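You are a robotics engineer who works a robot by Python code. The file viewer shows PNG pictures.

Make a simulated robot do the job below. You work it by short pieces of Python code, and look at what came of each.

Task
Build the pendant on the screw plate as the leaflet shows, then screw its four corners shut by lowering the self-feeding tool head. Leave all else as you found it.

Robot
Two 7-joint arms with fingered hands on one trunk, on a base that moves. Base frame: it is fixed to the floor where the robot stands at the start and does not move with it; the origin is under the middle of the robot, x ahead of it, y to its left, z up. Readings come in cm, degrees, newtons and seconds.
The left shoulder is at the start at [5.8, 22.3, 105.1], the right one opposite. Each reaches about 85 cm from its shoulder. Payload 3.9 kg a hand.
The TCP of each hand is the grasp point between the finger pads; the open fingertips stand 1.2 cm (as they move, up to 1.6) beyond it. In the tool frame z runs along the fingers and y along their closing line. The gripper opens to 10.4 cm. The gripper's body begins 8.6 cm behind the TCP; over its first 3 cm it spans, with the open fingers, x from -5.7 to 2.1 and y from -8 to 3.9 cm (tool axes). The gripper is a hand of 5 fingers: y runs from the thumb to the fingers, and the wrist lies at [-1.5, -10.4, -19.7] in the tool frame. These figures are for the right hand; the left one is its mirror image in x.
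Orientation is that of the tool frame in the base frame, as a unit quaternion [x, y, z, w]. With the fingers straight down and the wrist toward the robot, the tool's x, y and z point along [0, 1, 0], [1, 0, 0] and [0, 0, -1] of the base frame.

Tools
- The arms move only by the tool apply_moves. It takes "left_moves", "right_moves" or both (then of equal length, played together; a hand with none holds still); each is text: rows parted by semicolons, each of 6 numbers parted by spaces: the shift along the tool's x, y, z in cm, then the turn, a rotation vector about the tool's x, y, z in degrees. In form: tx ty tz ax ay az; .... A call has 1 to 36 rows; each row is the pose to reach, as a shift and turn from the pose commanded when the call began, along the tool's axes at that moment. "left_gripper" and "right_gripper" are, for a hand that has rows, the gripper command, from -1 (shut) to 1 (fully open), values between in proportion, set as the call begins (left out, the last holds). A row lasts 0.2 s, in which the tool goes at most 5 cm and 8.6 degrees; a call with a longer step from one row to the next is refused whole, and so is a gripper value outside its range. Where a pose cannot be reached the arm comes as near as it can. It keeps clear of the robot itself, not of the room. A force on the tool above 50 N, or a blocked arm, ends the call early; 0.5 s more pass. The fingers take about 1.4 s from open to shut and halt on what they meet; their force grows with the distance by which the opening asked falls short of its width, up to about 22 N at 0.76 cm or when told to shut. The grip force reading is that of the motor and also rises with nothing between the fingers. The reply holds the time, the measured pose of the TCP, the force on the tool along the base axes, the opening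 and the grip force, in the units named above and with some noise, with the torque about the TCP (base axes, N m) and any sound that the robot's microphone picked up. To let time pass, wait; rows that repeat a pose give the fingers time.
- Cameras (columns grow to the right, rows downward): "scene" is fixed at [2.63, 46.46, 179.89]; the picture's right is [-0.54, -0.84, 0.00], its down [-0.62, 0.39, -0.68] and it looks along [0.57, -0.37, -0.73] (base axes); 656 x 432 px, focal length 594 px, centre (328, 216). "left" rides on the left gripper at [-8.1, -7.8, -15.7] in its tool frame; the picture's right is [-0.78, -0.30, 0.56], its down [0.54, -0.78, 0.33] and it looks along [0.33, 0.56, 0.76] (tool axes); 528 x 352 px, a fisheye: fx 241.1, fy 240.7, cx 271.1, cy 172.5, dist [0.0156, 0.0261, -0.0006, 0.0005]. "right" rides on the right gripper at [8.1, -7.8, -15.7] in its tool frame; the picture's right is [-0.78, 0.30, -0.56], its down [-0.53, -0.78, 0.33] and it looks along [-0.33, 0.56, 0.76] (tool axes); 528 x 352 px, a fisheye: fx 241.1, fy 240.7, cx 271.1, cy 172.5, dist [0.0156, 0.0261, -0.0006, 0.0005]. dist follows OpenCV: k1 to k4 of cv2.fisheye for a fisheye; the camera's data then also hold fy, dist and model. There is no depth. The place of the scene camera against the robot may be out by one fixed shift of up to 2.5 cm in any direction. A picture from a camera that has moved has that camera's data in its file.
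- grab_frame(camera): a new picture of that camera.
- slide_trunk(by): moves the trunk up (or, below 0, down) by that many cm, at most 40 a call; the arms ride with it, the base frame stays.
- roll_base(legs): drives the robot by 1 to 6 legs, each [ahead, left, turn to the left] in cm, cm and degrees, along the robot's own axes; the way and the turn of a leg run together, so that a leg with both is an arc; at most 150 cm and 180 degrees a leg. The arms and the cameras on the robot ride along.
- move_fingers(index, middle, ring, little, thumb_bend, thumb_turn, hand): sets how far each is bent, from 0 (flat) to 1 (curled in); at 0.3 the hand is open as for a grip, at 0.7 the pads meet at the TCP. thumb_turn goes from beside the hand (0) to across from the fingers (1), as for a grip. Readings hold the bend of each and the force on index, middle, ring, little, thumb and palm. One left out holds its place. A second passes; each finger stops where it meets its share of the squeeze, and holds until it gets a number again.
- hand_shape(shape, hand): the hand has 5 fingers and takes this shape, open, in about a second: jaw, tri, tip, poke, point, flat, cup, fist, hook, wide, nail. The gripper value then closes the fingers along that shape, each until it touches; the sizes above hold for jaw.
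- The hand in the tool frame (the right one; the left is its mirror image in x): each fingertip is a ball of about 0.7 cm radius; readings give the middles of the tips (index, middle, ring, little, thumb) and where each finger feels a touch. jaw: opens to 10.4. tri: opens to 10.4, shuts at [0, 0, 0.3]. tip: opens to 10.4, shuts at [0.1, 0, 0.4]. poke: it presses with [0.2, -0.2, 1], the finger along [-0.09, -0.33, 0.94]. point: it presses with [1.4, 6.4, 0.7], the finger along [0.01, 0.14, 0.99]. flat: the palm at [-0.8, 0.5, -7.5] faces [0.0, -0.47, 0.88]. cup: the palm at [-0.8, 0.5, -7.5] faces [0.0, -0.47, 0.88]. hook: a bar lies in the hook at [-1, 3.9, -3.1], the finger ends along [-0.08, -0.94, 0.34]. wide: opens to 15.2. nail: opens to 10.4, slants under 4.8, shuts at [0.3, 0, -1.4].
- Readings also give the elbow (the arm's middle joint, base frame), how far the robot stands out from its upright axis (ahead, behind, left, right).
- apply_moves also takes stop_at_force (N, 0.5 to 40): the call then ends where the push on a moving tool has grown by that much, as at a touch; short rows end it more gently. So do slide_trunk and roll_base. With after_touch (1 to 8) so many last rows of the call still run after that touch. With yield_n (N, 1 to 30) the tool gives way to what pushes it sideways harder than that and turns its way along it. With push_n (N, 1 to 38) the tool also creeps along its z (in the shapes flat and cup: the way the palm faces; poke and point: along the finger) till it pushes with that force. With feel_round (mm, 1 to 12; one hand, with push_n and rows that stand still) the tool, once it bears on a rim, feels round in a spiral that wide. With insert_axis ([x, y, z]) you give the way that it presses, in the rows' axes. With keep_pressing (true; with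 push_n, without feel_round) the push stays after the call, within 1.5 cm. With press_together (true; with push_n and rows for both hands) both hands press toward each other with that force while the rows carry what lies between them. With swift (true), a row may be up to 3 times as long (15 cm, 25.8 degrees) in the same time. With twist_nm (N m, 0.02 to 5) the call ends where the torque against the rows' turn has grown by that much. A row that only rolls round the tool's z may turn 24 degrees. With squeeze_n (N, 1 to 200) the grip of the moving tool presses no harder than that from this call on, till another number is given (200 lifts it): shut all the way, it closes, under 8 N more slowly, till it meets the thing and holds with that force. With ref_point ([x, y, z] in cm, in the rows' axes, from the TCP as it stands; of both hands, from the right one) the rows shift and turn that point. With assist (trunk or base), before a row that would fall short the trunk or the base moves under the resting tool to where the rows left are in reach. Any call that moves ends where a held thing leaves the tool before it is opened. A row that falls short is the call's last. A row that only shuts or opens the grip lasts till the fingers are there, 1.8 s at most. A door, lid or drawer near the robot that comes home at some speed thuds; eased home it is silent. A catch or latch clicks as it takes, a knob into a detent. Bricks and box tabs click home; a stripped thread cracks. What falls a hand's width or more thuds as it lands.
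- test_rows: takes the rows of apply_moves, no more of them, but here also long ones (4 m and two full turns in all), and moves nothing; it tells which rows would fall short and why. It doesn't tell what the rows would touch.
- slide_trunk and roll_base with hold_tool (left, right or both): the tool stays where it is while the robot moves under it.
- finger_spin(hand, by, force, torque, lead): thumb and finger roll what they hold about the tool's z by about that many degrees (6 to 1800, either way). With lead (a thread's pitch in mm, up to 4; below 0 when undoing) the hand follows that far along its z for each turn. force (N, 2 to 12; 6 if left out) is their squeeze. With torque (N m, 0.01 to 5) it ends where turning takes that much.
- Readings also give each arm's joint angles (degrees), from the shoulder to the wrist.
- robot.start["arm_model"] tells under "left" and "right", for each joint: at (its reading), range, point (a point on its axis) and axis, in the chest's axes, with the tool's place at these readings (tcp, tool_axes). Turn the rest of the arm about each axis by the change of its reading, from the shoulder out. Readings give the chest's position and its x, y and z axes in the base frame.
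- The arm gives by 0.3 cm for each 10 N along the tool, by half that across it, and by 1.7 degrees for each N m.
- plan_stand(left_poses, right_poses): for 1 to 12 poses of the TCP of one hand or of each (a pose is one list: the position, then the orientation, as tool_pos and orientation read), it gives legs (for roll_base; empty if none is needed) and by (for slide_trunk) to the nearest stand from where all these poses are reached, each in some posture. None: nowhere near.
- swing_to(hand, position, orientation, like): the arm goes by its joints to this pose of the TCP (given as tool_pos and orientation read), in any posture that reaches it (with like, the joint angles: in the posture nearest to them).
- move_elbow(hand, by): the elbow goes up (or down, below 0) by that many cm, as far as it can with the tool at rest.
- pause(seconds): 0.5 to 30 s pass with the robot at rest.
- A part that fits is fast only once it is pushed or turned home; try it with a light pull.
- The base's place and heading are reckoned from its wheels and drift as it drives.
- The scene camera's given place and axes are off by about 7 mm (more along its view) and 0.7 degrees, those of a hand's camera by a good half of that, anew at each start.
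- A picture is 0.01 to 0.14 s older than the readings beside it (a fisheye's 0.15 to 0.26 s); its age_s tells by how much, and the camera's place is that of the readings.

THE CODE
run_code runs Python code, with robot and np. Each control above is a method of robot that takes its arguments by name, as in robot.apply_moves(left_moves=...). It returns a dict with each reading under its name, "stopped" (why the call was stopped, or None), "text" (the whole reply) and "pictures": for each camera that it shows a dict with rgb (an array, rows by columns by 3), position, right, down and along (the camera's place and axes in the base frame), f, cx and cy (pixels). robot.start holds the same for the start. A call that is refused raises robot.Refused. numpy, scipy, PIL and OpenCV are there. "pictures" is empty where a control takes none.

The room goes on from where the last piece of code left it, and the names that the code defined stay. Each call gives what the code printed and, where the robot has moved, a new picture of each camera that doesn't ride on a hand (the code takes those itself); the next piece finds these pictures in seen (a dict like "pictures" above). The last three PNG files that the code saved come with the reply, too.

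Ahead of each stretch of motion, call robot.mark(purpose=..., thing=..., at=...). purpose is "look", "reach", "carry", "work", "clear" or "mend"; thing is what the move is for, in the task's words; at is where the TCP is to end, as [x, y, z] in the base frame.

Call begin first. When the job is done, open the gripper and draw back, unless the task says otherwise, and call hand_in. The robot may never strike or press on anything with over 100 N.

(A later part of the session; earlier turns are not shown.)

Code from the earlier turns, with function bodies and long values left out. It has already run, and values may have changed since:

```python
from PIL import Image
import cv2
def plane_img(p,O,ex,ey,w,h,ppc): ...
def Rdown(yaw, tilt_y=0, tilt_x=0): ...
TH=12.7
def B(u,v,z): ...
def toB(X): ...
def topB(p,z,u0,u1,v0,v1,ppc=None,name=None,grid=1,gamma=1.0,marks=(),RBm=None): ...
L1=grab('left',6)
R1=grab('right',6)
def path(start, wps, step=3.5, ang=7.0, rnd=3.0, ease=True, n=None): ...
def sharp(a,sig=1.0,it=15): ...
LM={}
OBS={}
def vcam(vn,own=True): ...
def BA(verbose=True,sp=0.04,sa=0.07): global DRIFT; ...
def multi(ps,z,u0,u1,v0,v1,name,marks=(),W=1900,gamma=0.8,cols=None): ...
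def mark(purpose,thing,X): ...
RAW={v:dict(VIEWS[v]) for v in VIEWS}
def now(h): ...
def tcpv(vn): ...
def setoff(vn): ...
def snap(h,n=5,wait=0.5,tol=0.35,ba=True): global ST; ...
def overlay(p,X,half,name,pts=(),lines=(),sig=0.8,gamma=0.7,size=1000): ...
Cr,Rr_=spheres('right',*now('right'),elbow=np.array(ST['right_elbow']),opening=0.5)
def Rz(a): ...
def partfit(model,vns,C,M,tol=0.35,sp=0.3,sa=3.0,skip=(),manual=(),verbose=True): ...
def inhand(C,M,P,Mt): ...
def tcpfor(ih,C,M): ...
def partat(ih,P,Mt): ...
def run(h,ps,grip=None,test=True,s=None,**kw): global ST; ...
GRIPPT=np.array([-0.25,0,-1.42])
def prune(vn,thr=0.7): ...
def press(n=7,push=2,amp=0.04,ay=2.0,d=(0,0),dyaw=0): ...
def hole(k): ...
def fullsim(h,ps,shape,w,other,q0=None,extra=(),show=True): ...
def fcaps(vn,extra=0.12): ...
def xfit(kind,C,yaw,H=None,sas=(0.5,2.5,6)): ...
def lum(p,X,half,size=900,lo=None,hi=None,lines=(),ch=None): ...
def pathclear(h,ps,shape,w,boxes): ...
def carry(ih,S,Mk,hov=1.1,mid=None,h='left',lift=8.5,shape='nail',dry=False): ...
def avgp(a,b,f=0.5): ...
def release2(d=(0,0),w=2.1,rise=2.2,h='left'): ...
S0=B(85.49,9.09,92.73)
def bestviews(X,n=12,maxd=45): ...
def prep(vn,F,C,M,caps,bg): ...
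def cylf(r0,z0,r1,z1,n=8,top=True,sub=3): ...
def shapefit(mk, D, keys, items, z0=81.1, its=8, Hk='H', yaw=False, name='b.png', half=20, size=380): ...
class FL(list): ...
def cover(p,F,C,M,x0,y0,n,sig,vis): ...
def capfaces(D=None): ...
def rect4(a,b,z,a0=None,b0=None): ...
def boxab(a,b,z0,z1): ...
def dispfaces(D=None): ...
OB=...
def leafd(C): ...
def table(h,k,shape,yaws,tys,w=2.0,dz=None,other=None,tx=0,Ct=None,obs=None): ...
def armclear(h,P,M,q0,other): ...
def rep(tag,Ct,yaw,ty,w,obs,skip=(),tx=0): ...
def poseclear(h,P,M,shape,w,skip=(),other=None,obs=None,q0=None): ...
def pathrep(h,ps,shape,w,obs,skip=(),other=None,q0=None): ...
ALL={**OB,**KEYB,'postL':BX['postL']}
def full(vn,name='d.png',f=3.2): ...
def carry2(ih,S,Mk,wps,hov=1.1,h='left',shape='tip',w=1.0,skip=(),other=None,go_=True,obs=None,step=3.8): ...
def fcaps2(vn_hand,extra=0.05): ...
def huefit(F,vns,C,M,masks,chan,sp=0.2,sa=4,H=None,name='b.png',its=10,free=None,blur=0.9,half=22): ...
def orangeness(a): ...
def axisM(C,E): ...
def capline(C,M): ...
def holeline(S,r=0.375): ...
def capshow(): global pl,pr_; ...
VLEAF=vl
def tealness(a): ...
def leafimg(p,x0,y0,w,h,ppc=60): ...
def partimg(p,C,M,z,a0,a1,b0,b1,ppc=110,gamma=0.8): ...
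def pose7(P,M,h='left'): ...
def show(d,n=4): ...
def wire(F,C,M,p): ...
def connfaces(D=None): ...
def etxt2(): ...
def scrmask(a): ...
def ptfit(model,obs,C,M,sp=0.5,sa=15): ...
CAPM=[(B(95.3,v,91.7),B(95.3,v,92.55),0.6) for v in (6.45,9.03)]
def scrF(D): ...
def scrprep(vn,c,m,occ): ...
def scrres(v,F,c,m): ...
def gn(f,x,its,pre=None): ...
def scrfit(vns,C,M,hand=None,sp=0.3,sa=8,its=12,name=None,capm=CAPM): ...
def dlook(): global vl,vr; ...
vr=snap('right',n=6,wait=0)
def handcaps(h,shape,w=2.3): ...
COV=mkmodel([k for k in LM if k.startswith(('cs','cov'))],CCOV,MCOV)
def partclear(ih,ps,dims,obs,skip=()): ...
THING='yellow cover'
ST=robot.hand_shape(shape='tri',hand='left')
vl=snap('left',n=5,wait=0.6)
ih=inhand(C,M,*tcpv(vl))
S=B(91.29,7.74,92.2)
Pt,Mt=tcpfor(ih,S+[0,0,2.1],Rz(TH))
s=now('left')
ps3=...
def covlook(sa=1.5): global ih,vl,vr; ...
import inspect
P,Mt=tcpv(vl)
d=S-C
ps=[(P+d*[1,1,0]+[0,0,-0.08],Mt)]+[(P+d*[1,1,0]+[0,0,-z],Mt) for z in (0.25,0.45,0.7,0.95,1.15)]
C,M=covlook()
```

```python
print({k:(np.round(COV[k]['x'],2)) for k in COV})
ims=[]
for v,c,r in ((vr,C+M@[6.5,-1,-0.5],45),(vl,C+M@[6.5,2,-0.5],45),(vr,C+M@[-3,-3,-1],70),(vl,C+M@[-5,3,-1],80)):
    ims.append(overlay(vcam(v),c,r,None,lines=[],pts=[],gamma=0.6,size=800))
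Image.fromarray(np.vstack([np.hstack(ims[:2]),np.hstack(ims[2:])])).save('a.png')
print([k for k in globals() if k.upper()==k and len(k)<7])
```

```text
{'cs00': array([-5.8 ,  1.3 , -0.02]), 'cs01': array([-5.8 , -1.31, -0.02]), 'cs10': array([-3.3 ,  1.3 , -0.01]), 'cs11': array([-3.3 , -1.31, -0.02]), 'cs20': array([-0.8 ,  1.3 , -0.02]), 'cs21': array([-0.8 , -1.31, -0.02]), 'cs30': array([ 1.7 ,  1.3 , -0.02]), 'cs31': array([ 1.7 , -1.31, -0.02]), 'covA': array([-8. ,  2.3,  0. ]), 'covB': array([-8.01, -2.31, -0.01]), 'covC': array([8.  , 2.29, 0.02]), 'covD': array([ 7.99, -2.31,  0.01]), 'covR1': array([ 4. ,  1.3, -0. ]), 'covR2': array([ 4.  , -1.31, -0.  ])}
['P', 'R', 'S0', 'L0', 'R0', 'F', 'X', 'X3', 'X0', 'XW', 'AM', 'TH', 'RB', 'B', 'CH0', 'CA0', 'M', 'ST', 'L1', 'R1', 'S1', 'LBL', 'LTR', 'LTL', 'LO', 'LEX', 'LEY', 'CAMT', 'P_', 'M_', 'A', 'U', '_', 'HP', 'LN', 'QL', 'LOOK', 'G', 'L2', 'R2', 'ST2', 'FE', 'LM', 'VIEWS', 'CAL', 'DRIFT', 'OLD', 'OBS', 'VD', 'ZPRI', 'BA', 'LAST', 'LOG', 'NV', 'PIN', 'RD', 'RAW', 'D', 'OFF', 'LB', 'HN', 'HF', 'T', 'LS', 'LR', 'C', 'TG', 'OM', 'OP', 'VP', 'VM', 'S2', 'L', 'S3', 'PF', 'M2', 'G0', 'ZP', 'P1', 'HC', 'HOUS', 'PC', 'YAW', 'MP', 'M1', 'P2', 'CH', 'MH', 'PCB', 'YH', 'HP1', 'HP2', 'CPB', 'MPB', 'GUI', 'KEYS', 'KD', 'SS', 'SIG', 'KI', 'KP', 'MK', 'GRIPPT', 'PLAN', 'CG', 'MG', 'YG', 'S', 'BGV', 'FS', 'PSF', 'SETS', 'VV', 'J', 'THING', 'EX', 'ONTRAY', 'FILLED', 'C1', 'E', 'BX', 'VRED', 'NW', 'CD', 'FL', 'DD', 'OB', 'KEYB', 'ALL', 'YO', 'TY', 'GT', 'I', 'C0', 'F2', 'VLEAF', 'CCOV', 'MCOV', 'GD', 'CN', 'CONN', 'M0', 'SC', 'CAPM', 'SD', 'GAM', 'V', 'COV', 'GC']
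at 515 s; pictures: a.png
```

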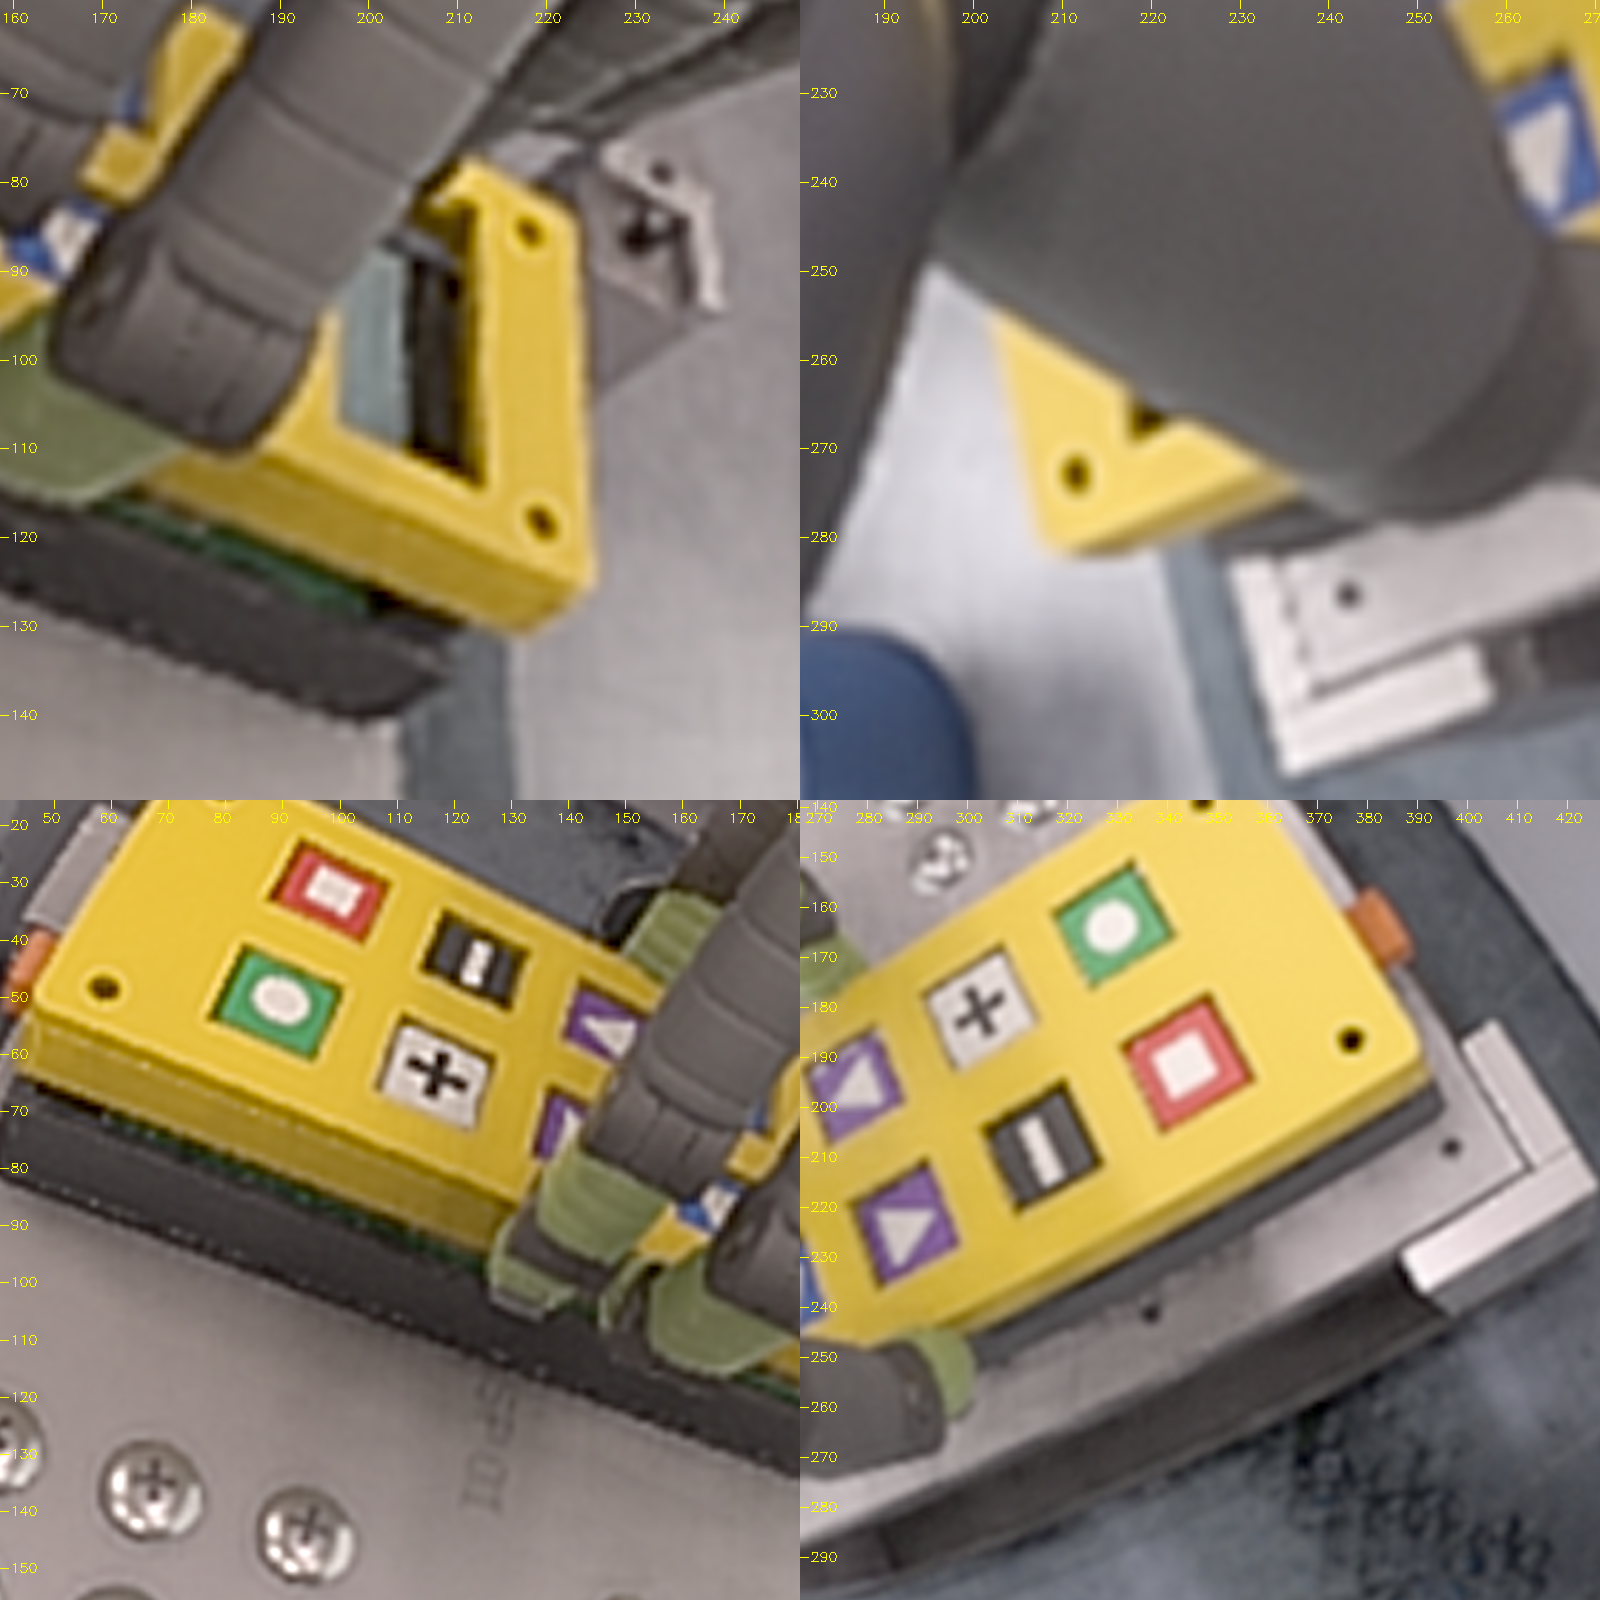

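```python
for k in ['CAPM','SC','CD','SD','CN','CONN','CCOV','GC','CG','YG','KD']:
    try:
        v=globals()[k]
        print(k, str(v)[:600])
    except Exception as e: print(k,e)
print({k:(COV[k].get('r'),list(COV[k].keys())) for k in ('covR1','covA','cs00')})
X=B(95.28,7.74,92.5)
print(bestviews(X,12,30))
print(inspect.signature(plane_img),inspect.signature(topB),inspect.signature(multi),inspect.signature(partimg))
```

```text
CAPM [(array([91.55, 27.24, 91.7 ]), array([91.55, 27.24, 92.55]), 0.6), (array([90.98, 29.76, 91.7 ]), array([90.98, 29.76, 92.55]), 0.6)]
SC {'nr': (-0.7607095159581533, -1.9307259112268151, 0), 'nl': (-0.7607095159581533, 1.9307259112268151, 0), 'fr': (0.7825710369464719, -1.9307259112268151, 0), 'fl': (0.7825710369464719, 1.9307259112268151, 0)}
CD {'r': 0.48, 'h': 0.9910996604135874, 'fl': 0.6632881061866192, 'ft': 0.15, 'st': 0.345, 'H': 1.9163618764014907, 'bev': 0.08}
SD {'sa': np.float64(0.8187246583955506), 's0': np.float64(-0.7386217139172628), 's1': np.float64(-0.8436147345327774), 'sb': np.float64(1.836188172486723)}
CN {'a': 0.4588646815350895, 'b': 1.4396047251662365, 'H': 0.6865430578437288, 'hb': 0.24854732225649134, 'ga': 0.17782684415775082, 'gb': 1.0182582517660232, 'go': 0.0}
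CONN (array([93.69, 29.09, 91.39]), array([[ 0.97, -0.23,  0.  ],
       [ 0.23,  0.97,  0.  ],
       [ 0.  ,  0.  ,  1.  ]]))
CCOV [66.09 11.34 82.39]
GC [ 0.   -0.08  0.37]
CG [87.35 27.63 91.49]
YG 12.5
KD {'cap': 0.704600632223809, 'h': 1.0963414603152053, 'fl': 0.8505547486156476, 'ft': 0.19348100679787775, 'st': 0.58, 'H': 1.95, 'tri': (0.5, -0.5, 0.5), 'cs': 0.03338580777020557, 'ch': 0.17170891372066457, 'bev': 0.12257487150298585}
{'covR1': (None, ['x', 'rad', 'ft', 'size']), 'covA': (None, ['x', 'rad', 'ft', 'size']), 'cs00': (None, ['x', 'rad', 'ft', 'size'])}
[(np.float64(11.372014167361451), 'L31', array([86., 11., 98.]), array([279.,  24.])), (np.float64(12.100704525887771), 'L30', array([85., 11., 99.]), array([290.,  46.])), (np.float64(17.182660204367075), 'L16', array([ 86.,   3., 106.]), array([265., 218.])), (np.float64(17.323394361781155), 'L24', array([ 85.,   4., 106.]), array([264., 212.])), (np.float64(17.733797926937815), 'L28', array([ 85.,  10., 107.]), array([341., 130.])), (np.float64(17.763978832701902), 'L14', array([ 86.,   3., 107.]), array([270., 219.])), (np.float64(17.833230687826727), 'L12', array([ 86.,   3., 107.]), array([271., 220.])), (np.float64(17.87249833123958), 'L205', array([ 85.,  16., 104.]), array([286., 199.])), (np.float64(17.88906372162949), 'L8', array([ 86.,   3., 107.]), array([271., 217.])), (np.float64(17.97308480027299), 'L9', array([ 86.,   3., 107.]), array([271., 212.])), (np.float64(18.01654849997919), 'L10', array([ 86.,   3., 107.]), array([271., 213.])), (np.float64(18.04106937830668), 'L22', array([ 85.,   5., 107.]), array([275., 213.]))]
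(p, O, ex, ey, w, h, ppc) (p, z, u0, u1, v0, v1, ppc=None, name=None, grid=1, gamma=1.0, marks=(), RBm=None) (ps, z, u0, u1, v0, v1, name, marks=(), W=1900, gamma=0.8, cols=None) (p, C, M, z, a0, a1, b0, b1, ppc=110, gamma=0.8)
at 515 s; pictures: none, as the robot has not moved
```

```python
print(COV['covR1'],COV['cs00'],COV['covA'])
print([ (toB(a),toB(b),r) for a,b,r in CAPM])
vs=[v for v in RAW if int(v[1:])>=195]; print([(v,np.round(toB(vcam(v)['position']),1)) for v in vs])
def circ(c,r,n=32): 
    t=np.linspace(0,2*np.pi,n+1); return c+r*np.stack([np.cos(t),np.sin(t),0*t],1)
ims=[]
for v in ['L205','R206','L207','R208']:
    if v not in RAW: continue
    ls=[circ(B(95.28,7.74+s*1.3,92.65),0.48) for s in (1,-1)]
    ims.append(overlay(vcam(v),B(95.28,7.74,92.5),45,None,lines=ls,pts=[],gamma=0.6,size=800))
while len(ims)<4: ims.append(ims[0]*0)
Image.fromarray(np.vstack([np.hstack(ims[:2]),np.hstack(ims[2:])])).save('a.png')
```

```text
{'x': array([ 4. ,  1.3, -0. ]), 'rad': 0.85, 'ft': 'noty', 'size': 0.75} {'x': array([-5.8 ,  1.3 , -0.02]), 'rad': 1.25, 'ft': 'noty', 'size': 1.45} {'x': array([-8. ,  2.3,  0. ]), 'rad': 0.5, 'ft': 'noty', 'size': 0.33}
[(array([95.3 ,  6.45, 91.7 ]), array([95.3 ,  6.45, 92.55]), 0.6), (array([95.3 ,  9.03, 91.7 ]), array([95.3 ,  9.03, 92.55]), 0.6)]
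[('L195', array([ 83.5,  16.1, 104.1])), ('R196', array([ 84.9,  -9.3, 107.6])), ('L197', array([ 83.3,  16. , 103.7])), ('R198', array([ 84.9,  -9.3, 107.6])), ('L199', array([ 83.3,  15.9, 103.5])), ('R200', array([ 84.9,  -9.3, 107.5])), ('L201', array([ 84.1,  15.9, 104.2])), ('R202', array([ 84.9,  -9.3, 107.6])), ('L203', array([ 84.7,  15.8, 104.8])), ('R204', array([ 84.9,  -9.3, 107.6])), ('L205', array([ 84.7,  15.8, 104.4])), ('R206', array([ 84.8,  -9.3, 107.6])), ('L207', array([ 84.5,  15.8, 107.3])), ('R208', array([ 84.9,  -9.3, 107.6])), ('L209', array([ 74.8,   4.3, 100.1])), ('L210', array([75. ,  4.5, 98.3])), ('L211', array([ 83.3,  15.7, 110.4])), ('R212', array([ 85. ,  -9.3, 107.5])), ('L213', array([ 83.1,  15.7, 109.4])), ('R214', array([ 85. ,  -9.3, 107.5])), ('L215', array([ 83.1,  15.7, 108.8])), ('R216', array([ 85. ,  -9.3, 107.5]))]
at 515 s; pictures: a.png
```

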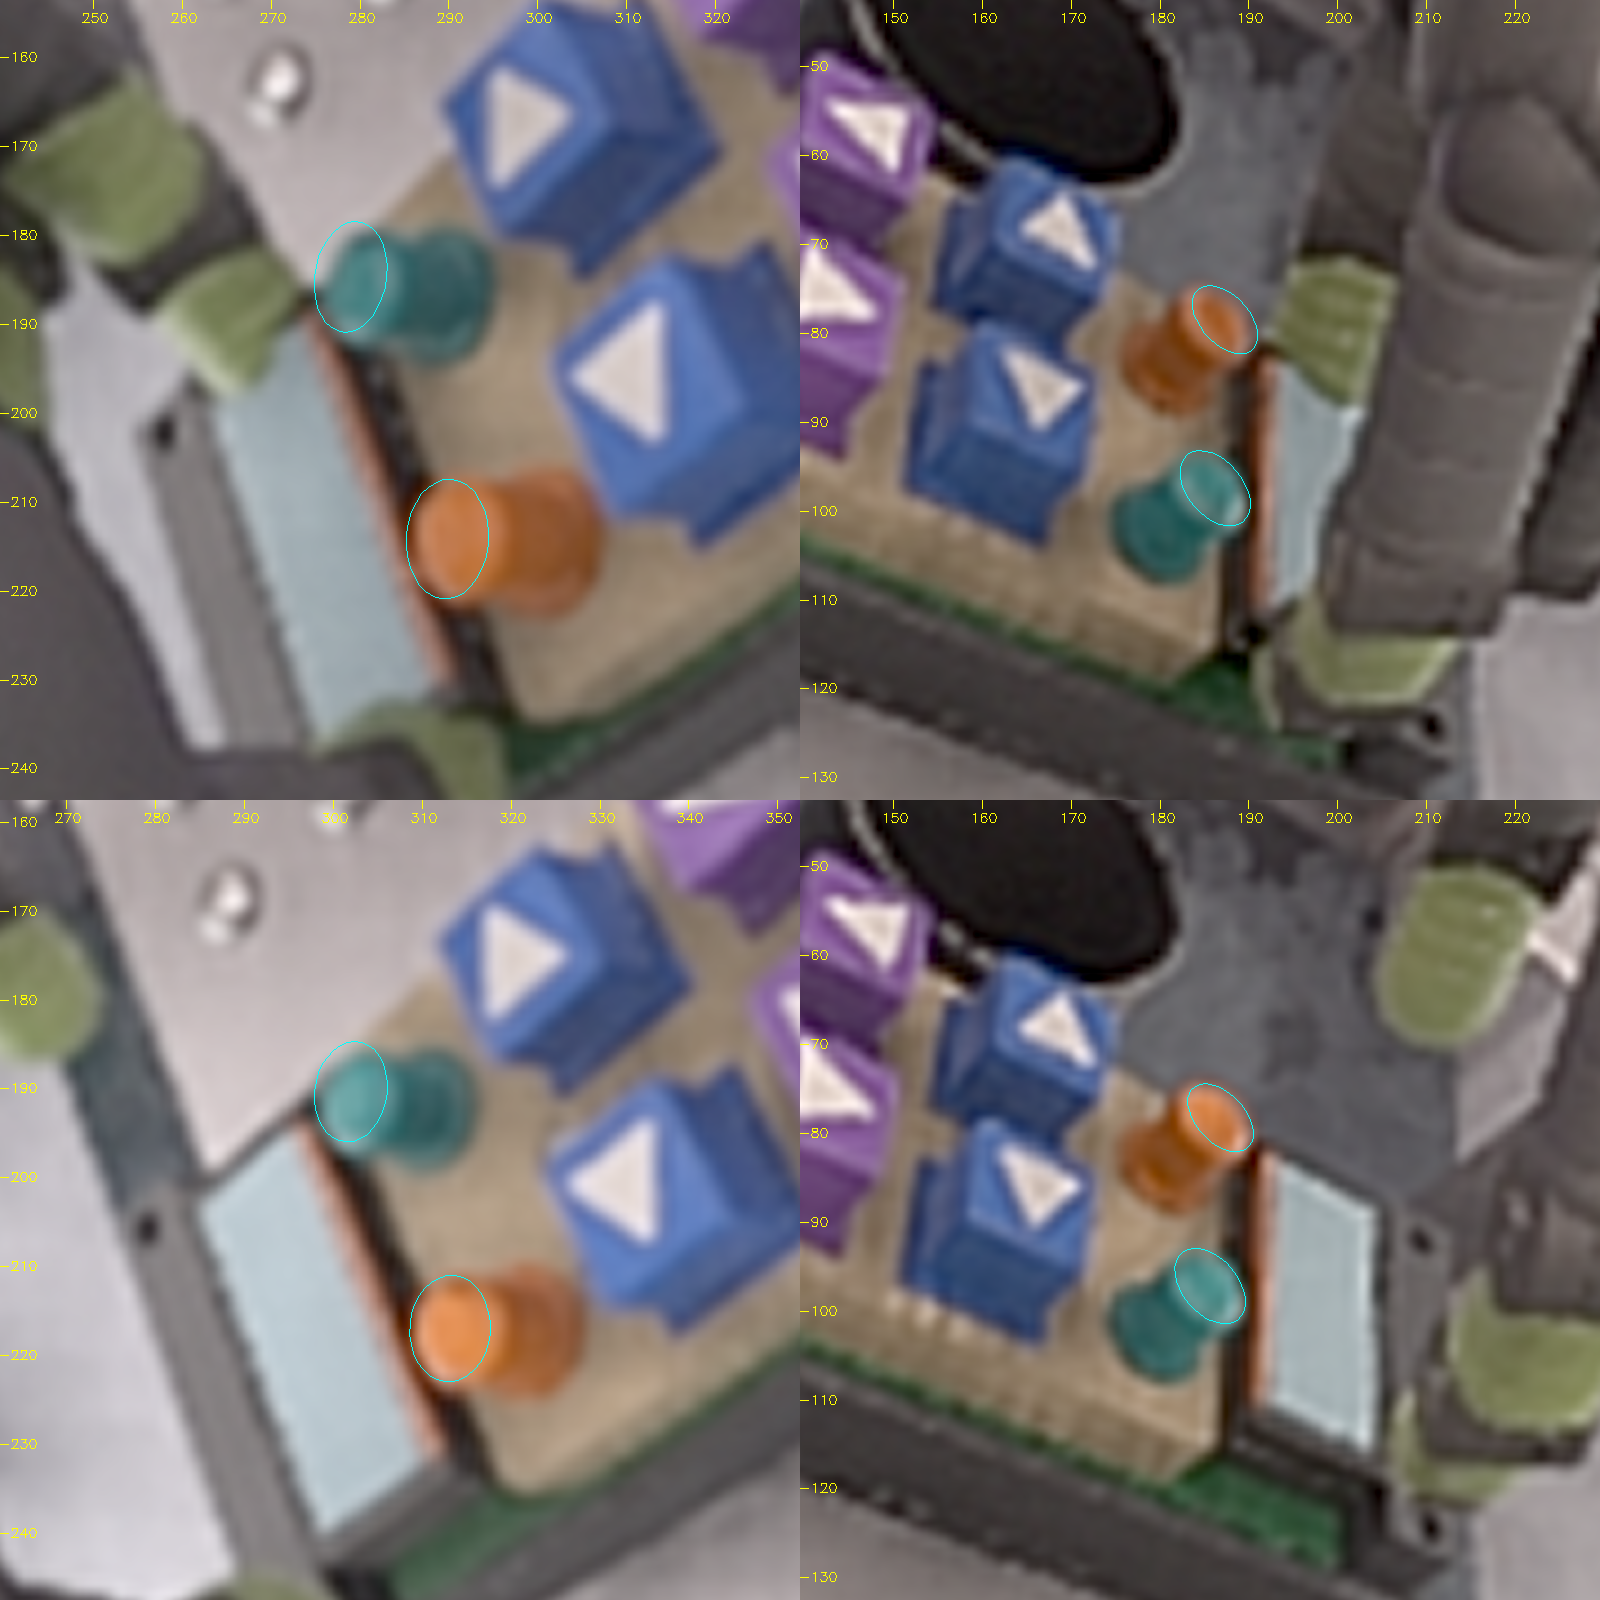

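```python
mark('work',THING,now('left')[0]-[0,0,0.6])
press(n=8,push=2.5,amp=0.05,ay=0.3,d=(0.0,0.05),dyaw=0.15)
print(etxt2())
C,M=covlook(sa=3)
```

```text
left t 516.6 B [91.22  7.79 92.  ] yaw -89.5 zax [ 0.  0. -1.] F [ 0.24  0.15 -0.9 ] T [ 0.    0.05 -0.02] w 5.2 gf 9.9 ff [4.9, 4.8, 0.0, 0.0, 9.6, 0.1]
   q [106.0, 7.5, -88.4, 37.3, 123.6, -77.2, -61.2] elbow [ 65.12  31.69 108.38] tips [-0.96, 3.37, 0.4] [0.07, -3.44, 0.27] stopped: None
sank 0.81
[]
None
L217 landmarks 4 TCP [91.11  7.75 92.06] yaw -89.59 zax [0.0045, 0.003] VD [ 0.02 -0.   -0.    0.01 -0.01  0.01] F [ 0.69 -0.57 -1.  ] w 5.2
R218 landmarks 1 TCP [100.7   -5.63  96.22] yaw 63.44 zax [0.3379, 0.063] VD [ 0.03  0.02  0.01  0.01 -0.01  0.01] F [-0.2   0.46 -0.9 ] w 1.15
['cNL', 'cNR', 'cFL', 'e0'] ['cFR'] [4.9, 4.8, 0.0, 0.0, 9.5, 0.0] [0.03, -0.27, -0.95]
[('L217', 'covA', 0.3), ('L217', 'covB', 0.1), ('L217', 'covC', 0.1), ('R218', 'covA', 0.4), ('R218', 'covB', 0.4), ('R218', 'covC', 0.1), ('R218', 'covD', 0.1)]
part [91.27  7.74 92.03] yaw 0.18, slope along a 0.10, along b 0.46 sd [0.02 0.02 0.02 0.45 0.2  0.11]
in hand [0.16 0.01 0.03]
at 517 s; pictures: scene, b.png
```

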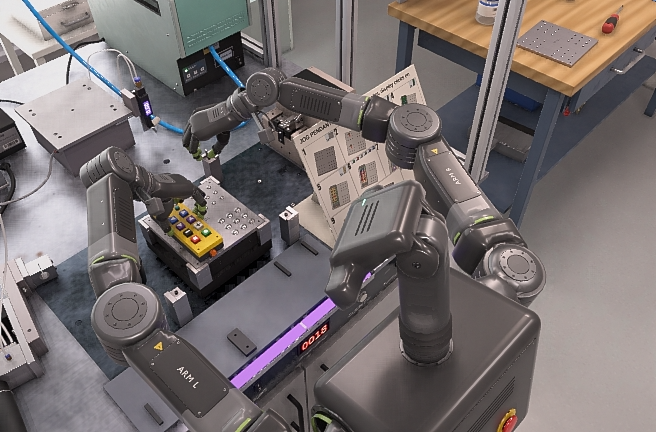

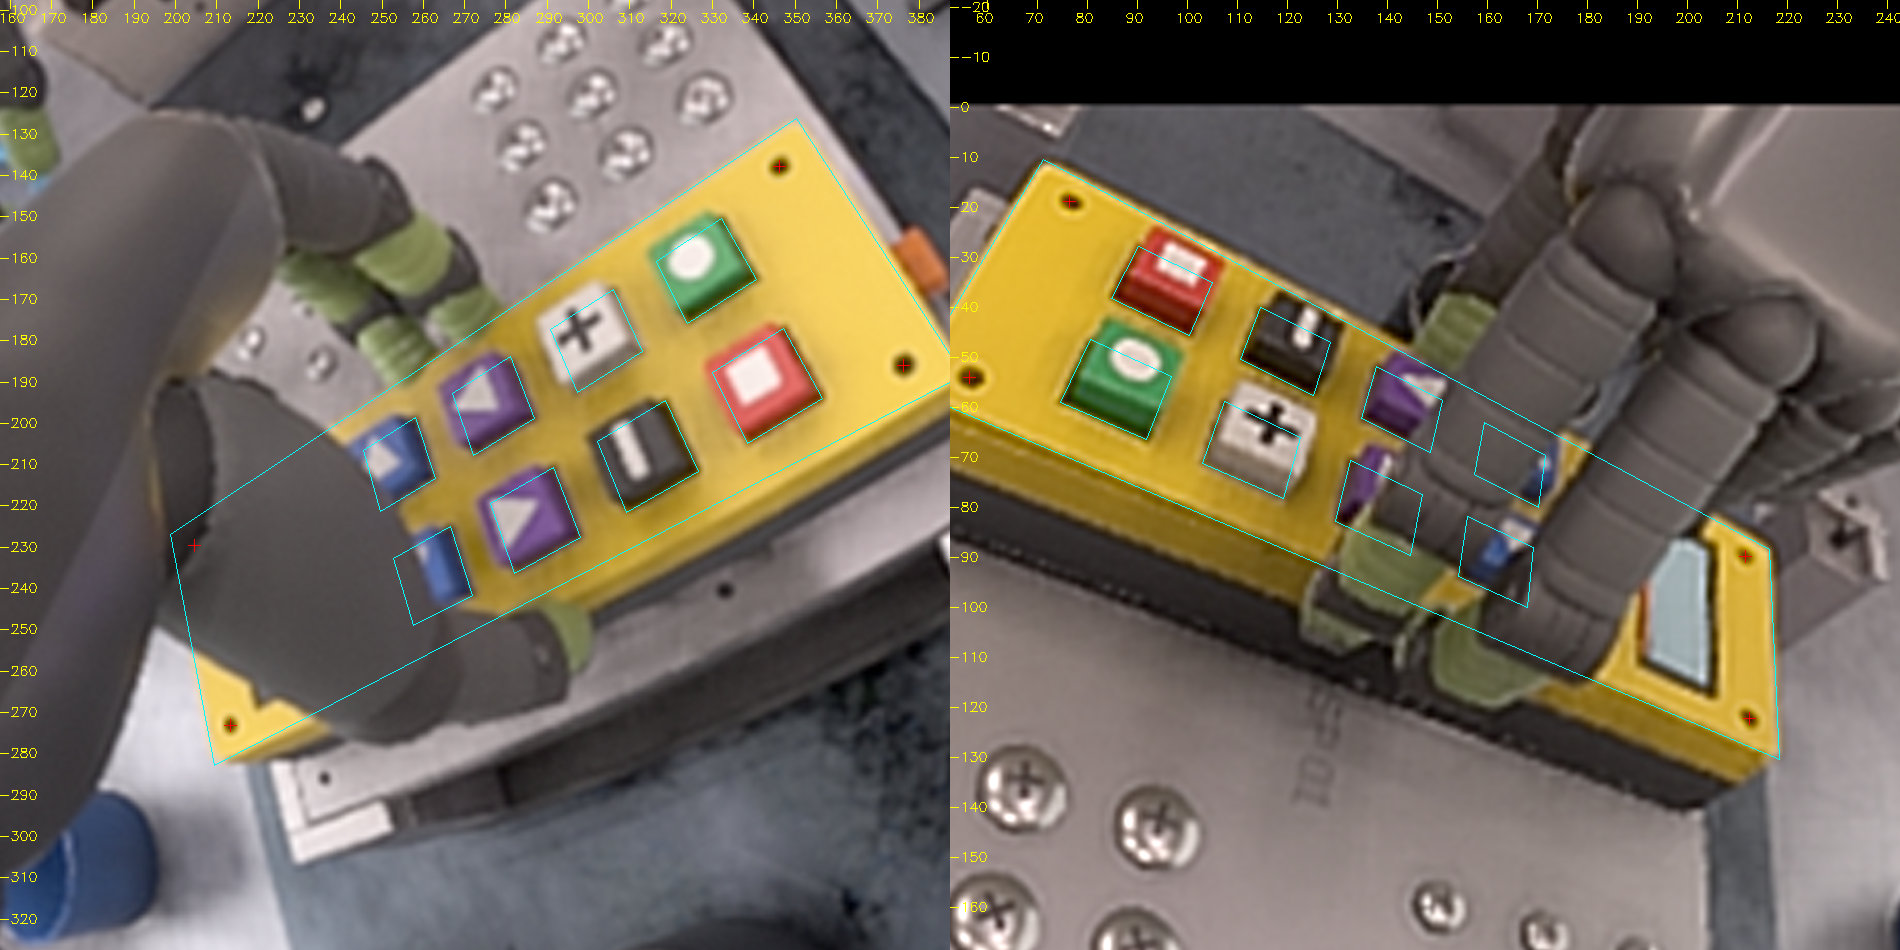

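```python
s=now('left'); P,Mt=s
run('left',[s]*4,s=s,push_n=3,test=False,insert_axis=[float(a) for a in Mt.T@[0,0,-1]])
print('sank',P[2]-now('left')[0][2], etxt2(), ST.get('left_mean force'))
```

```text
left t 518.0 B [91.11  7.81 91.82] yaw -89.5 zax [ 0.01 -0.   -1.  ] F [ 0.28 -0.58  2.1 ] T [-0.14  0.02 -0.02] w 5.2 gf 9.4 ff [5.0, 5.0, 0.0, 0.0, 9.6, 0.0]
   q [105.8, 7.6, -88.3, 37.3, 123.6, -77.0, -61.4] elbow [ 65.21  32.18 108.5 ] tips [-0.96, 3.37, 0.4] [0.07, -3.44, 0.27] stopped: None
[]
sank 0.20996279512038996 None [0.18, -0.35, 0.99]
at 518 s; pictures: scene
```

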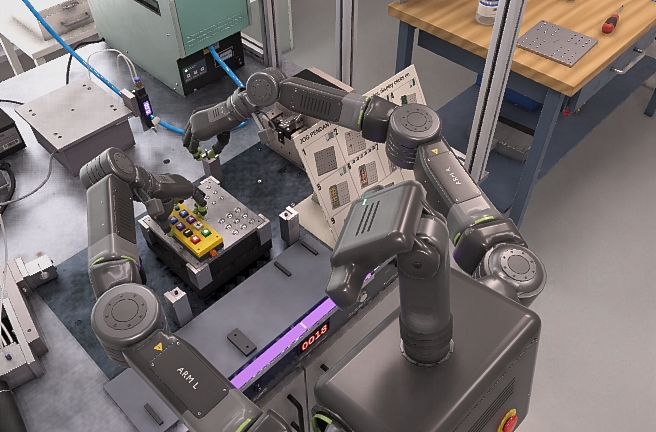

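```python
C,M=covlook(sa=3)
full(VLEAF,'a.png'); full('L55','c.png')
```

```text
L219 landmarks 4 TCP [91.09  7.77 91.93] yaw -89.56 zax [0.0052, -0.001] VD [-0.03 -0.02 -0.06  0.    0.02  0.03] F [ 0.52 -0.42  3.1 ] w 5.2
R220 landmarks 1 TCP [100.67  -5.66  96.23] yaw 63.44 zax [0.3377, 0.063] VD [ 0.01  0.02 -0.    0.01 -0.    0.  ] F [-0.42 -0.52  0.3 ] w 1.15
['cNL', 'cNR', 'cFL', 'e0'] ['cFR'] [5.1, 5.1, 0.0, 0.0, 9.6, 0.0] [-0.05, -0.54, 3.25]
[('L219', 'covA', 0.2), ('L219', 'covB', 0.2), ('L219', 'covC', 0.2), ('R220', 'covA', 0.2), ('R220', 'covB', 0.3), ('R220', 'covC', 0.1), ('R220', 'covD', 0.2)]
part [91.26  7.77 91.97] yaw 0.21, slope along a -0.08, along b -0.08 sd [0.02 0.02 0.02 0.46 0.2  0.11]
in hand [ 0.16  0.01 -0.04]
at 519 s; pictures: scene, b.png, a.png, c.png
```

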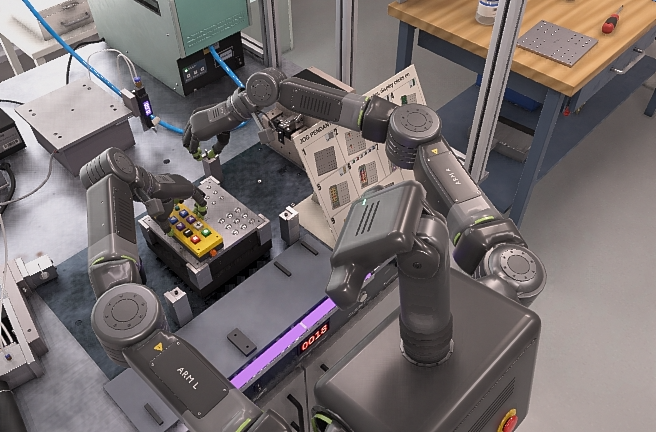

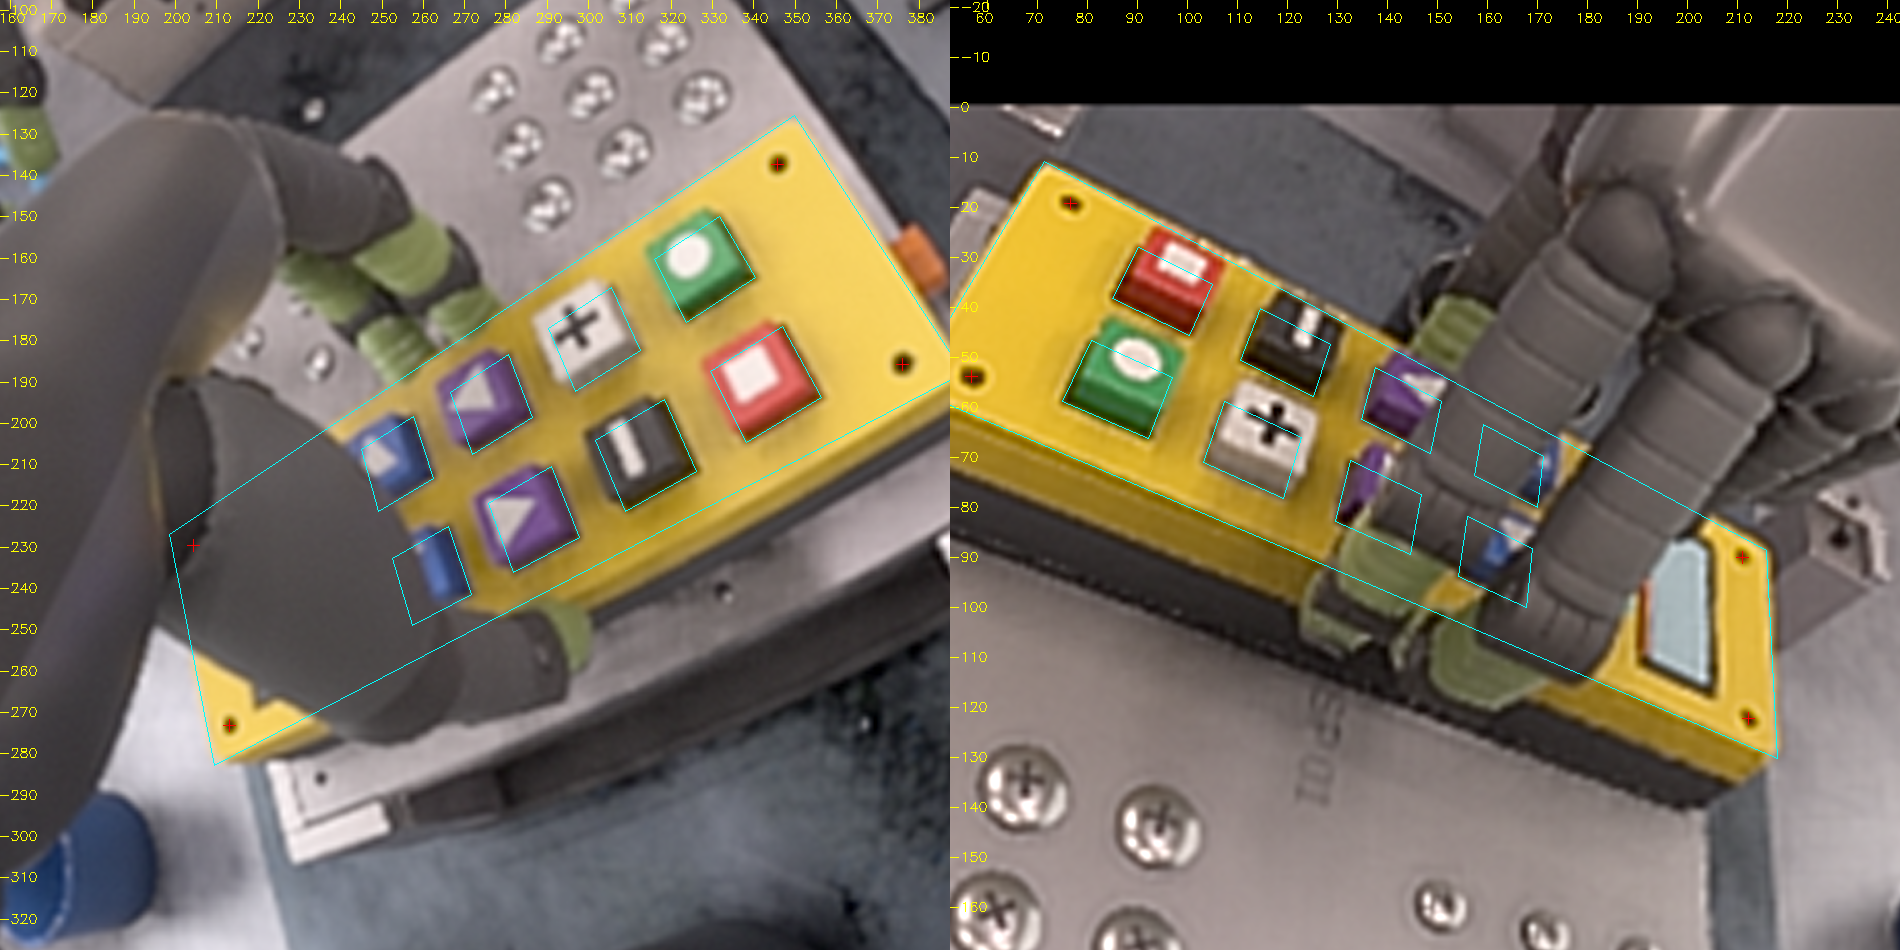

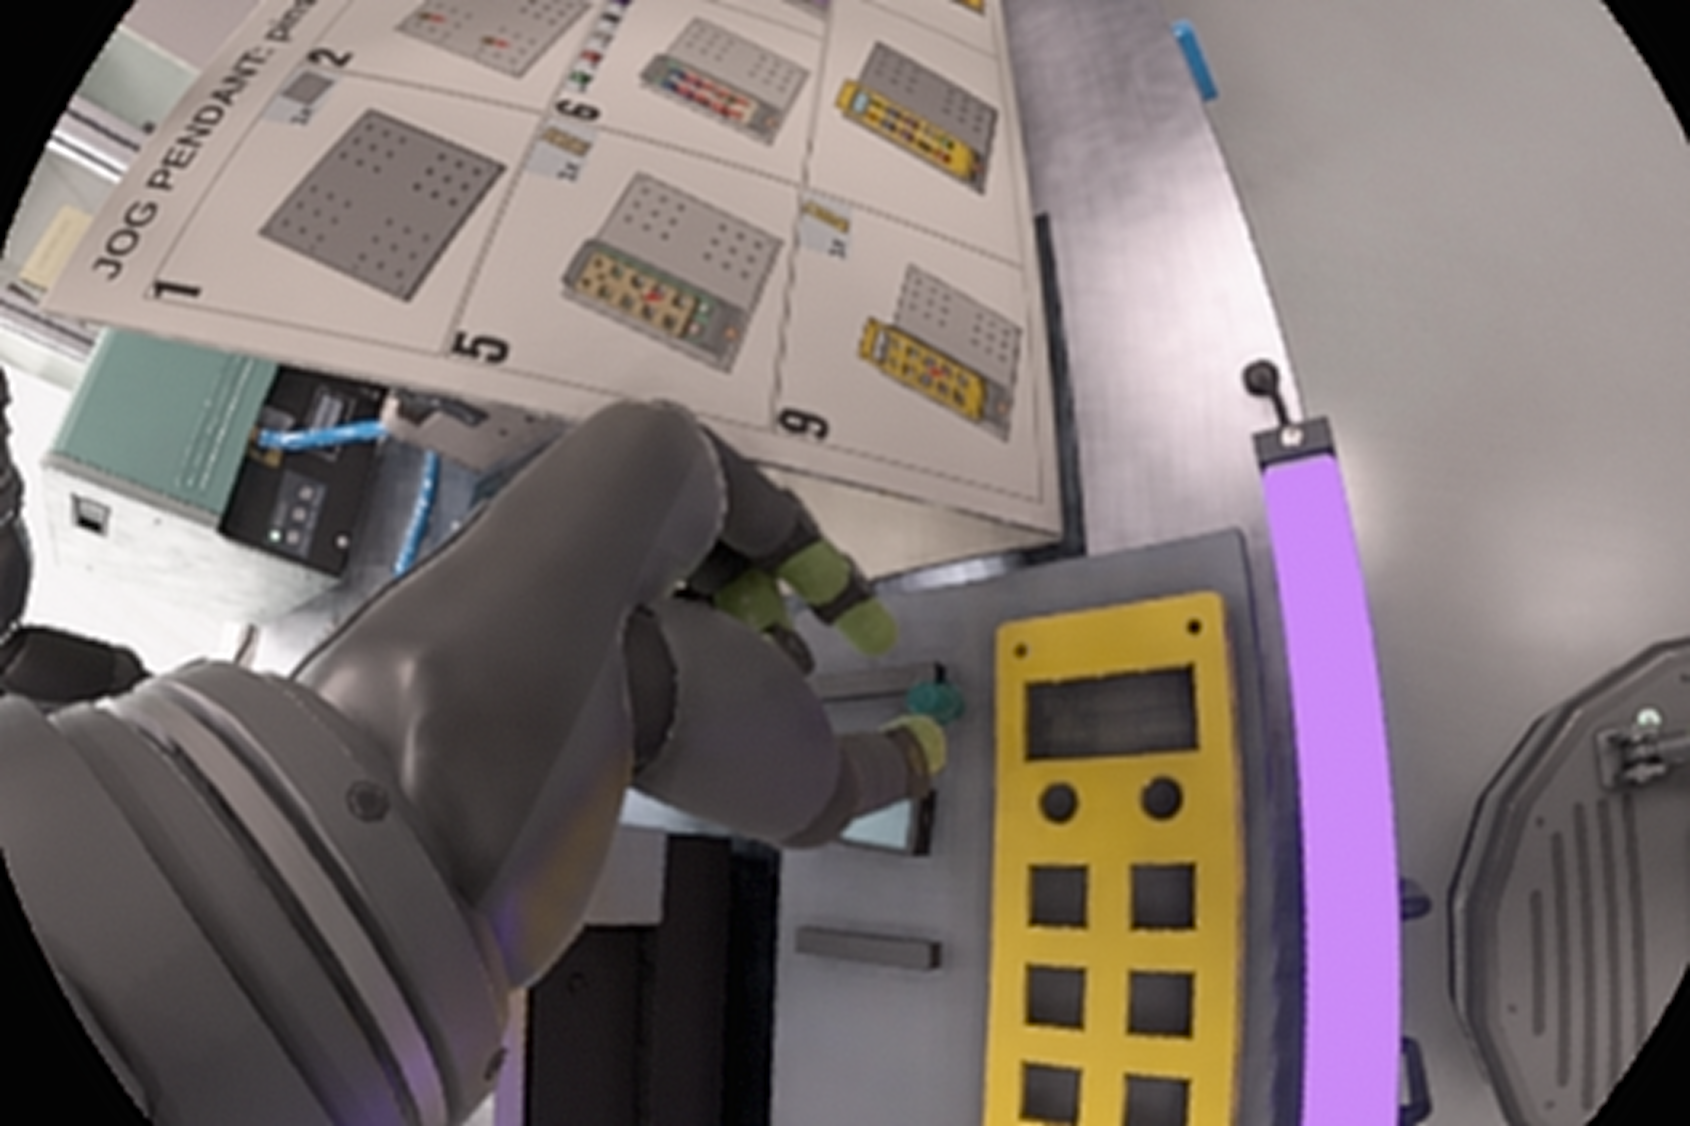

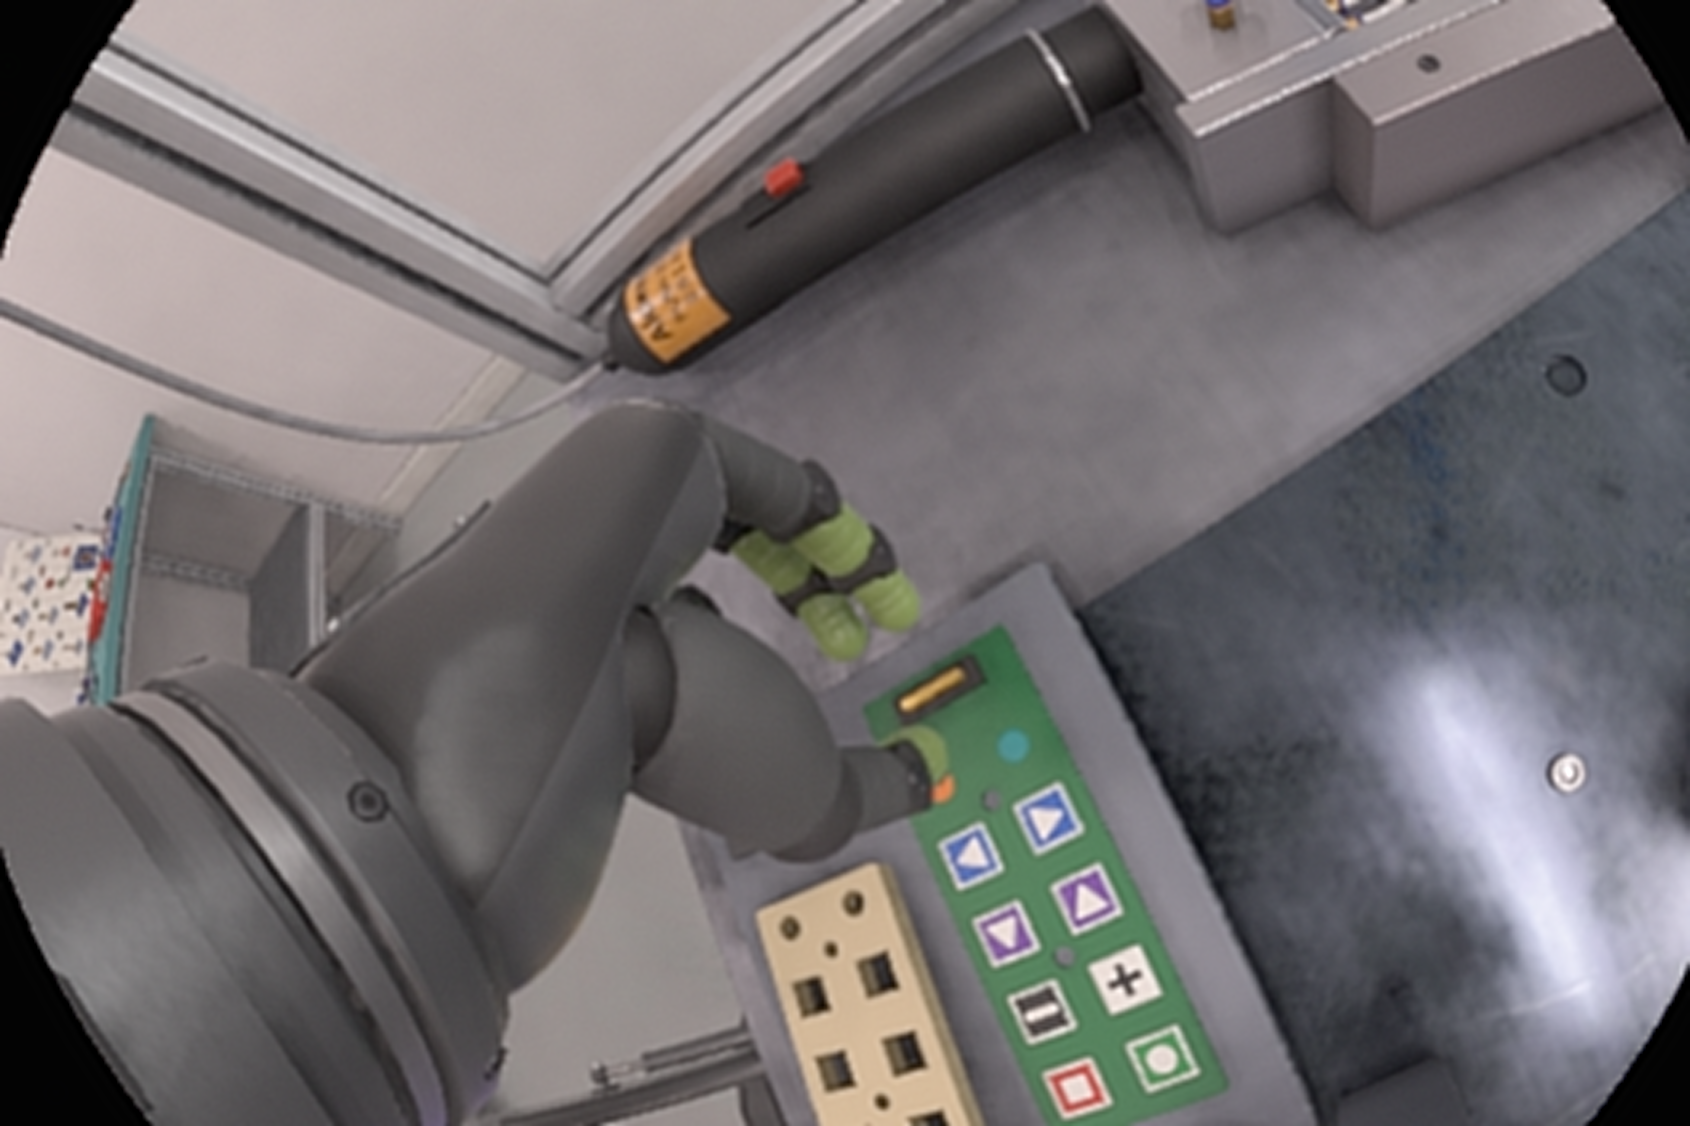

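```python
def anyv(v):
    return vcam(v) if v in RAW else globals()[v]
def fullp(p,name,f=3.2,g=0.75):
    a=p.get('rgbf',p['rgb']).astype(np.float32); Image.fromarray((np.clip(cv2.resize(sharp(a,0.8,10),None,fx=f,fy=f,interpolation=cv2.INTER_CUBIC)/255,0,1)**g*255).astype(np.uint8)).save(name)
print([v for v in ['L1','R1','L70','L157','R164','R188','L165','L190'] if v in RAW], type(L1), type(S0))
fullp(L1,'a.png'); fullp(R1,'b.png'); fullp(S0,'c.png',f=2.8)
print(toB(L1['position']),toB(R1['position']))
```

```text
['L1', 'R1', 'L70', 'L157', 'R164', 'R188', 'L165', 'L190'] <class 'dict'> <class 'numpy.ndarray'>
Traceback (most recent call last):
  File "code256", line 6, in <module>
    fullp(L1,'a.png'); fullp(R1,'b.png'); fullp(S0,'c.png',f=2.8)
                                          ~~~~~^^^^^^^^^^^^^^^^^^
  File "code256", line 4, in fullp
    a=p.get('rgbf',p['rgb']).astype(np.float32); Image.fromarray((np.clip(cv2.resize(sharp(a,0.8,10),None,fx=f,fy=f,interpolation=cv2.INTER_CUBIC)/255,0,1)**g*255).astype(np.uint8)).save(name)
      ^^^^^
AttributeError: 'numpy.ndarray' object has no attribute 'get'
at 519 s; pictures: a.png, b.png
```

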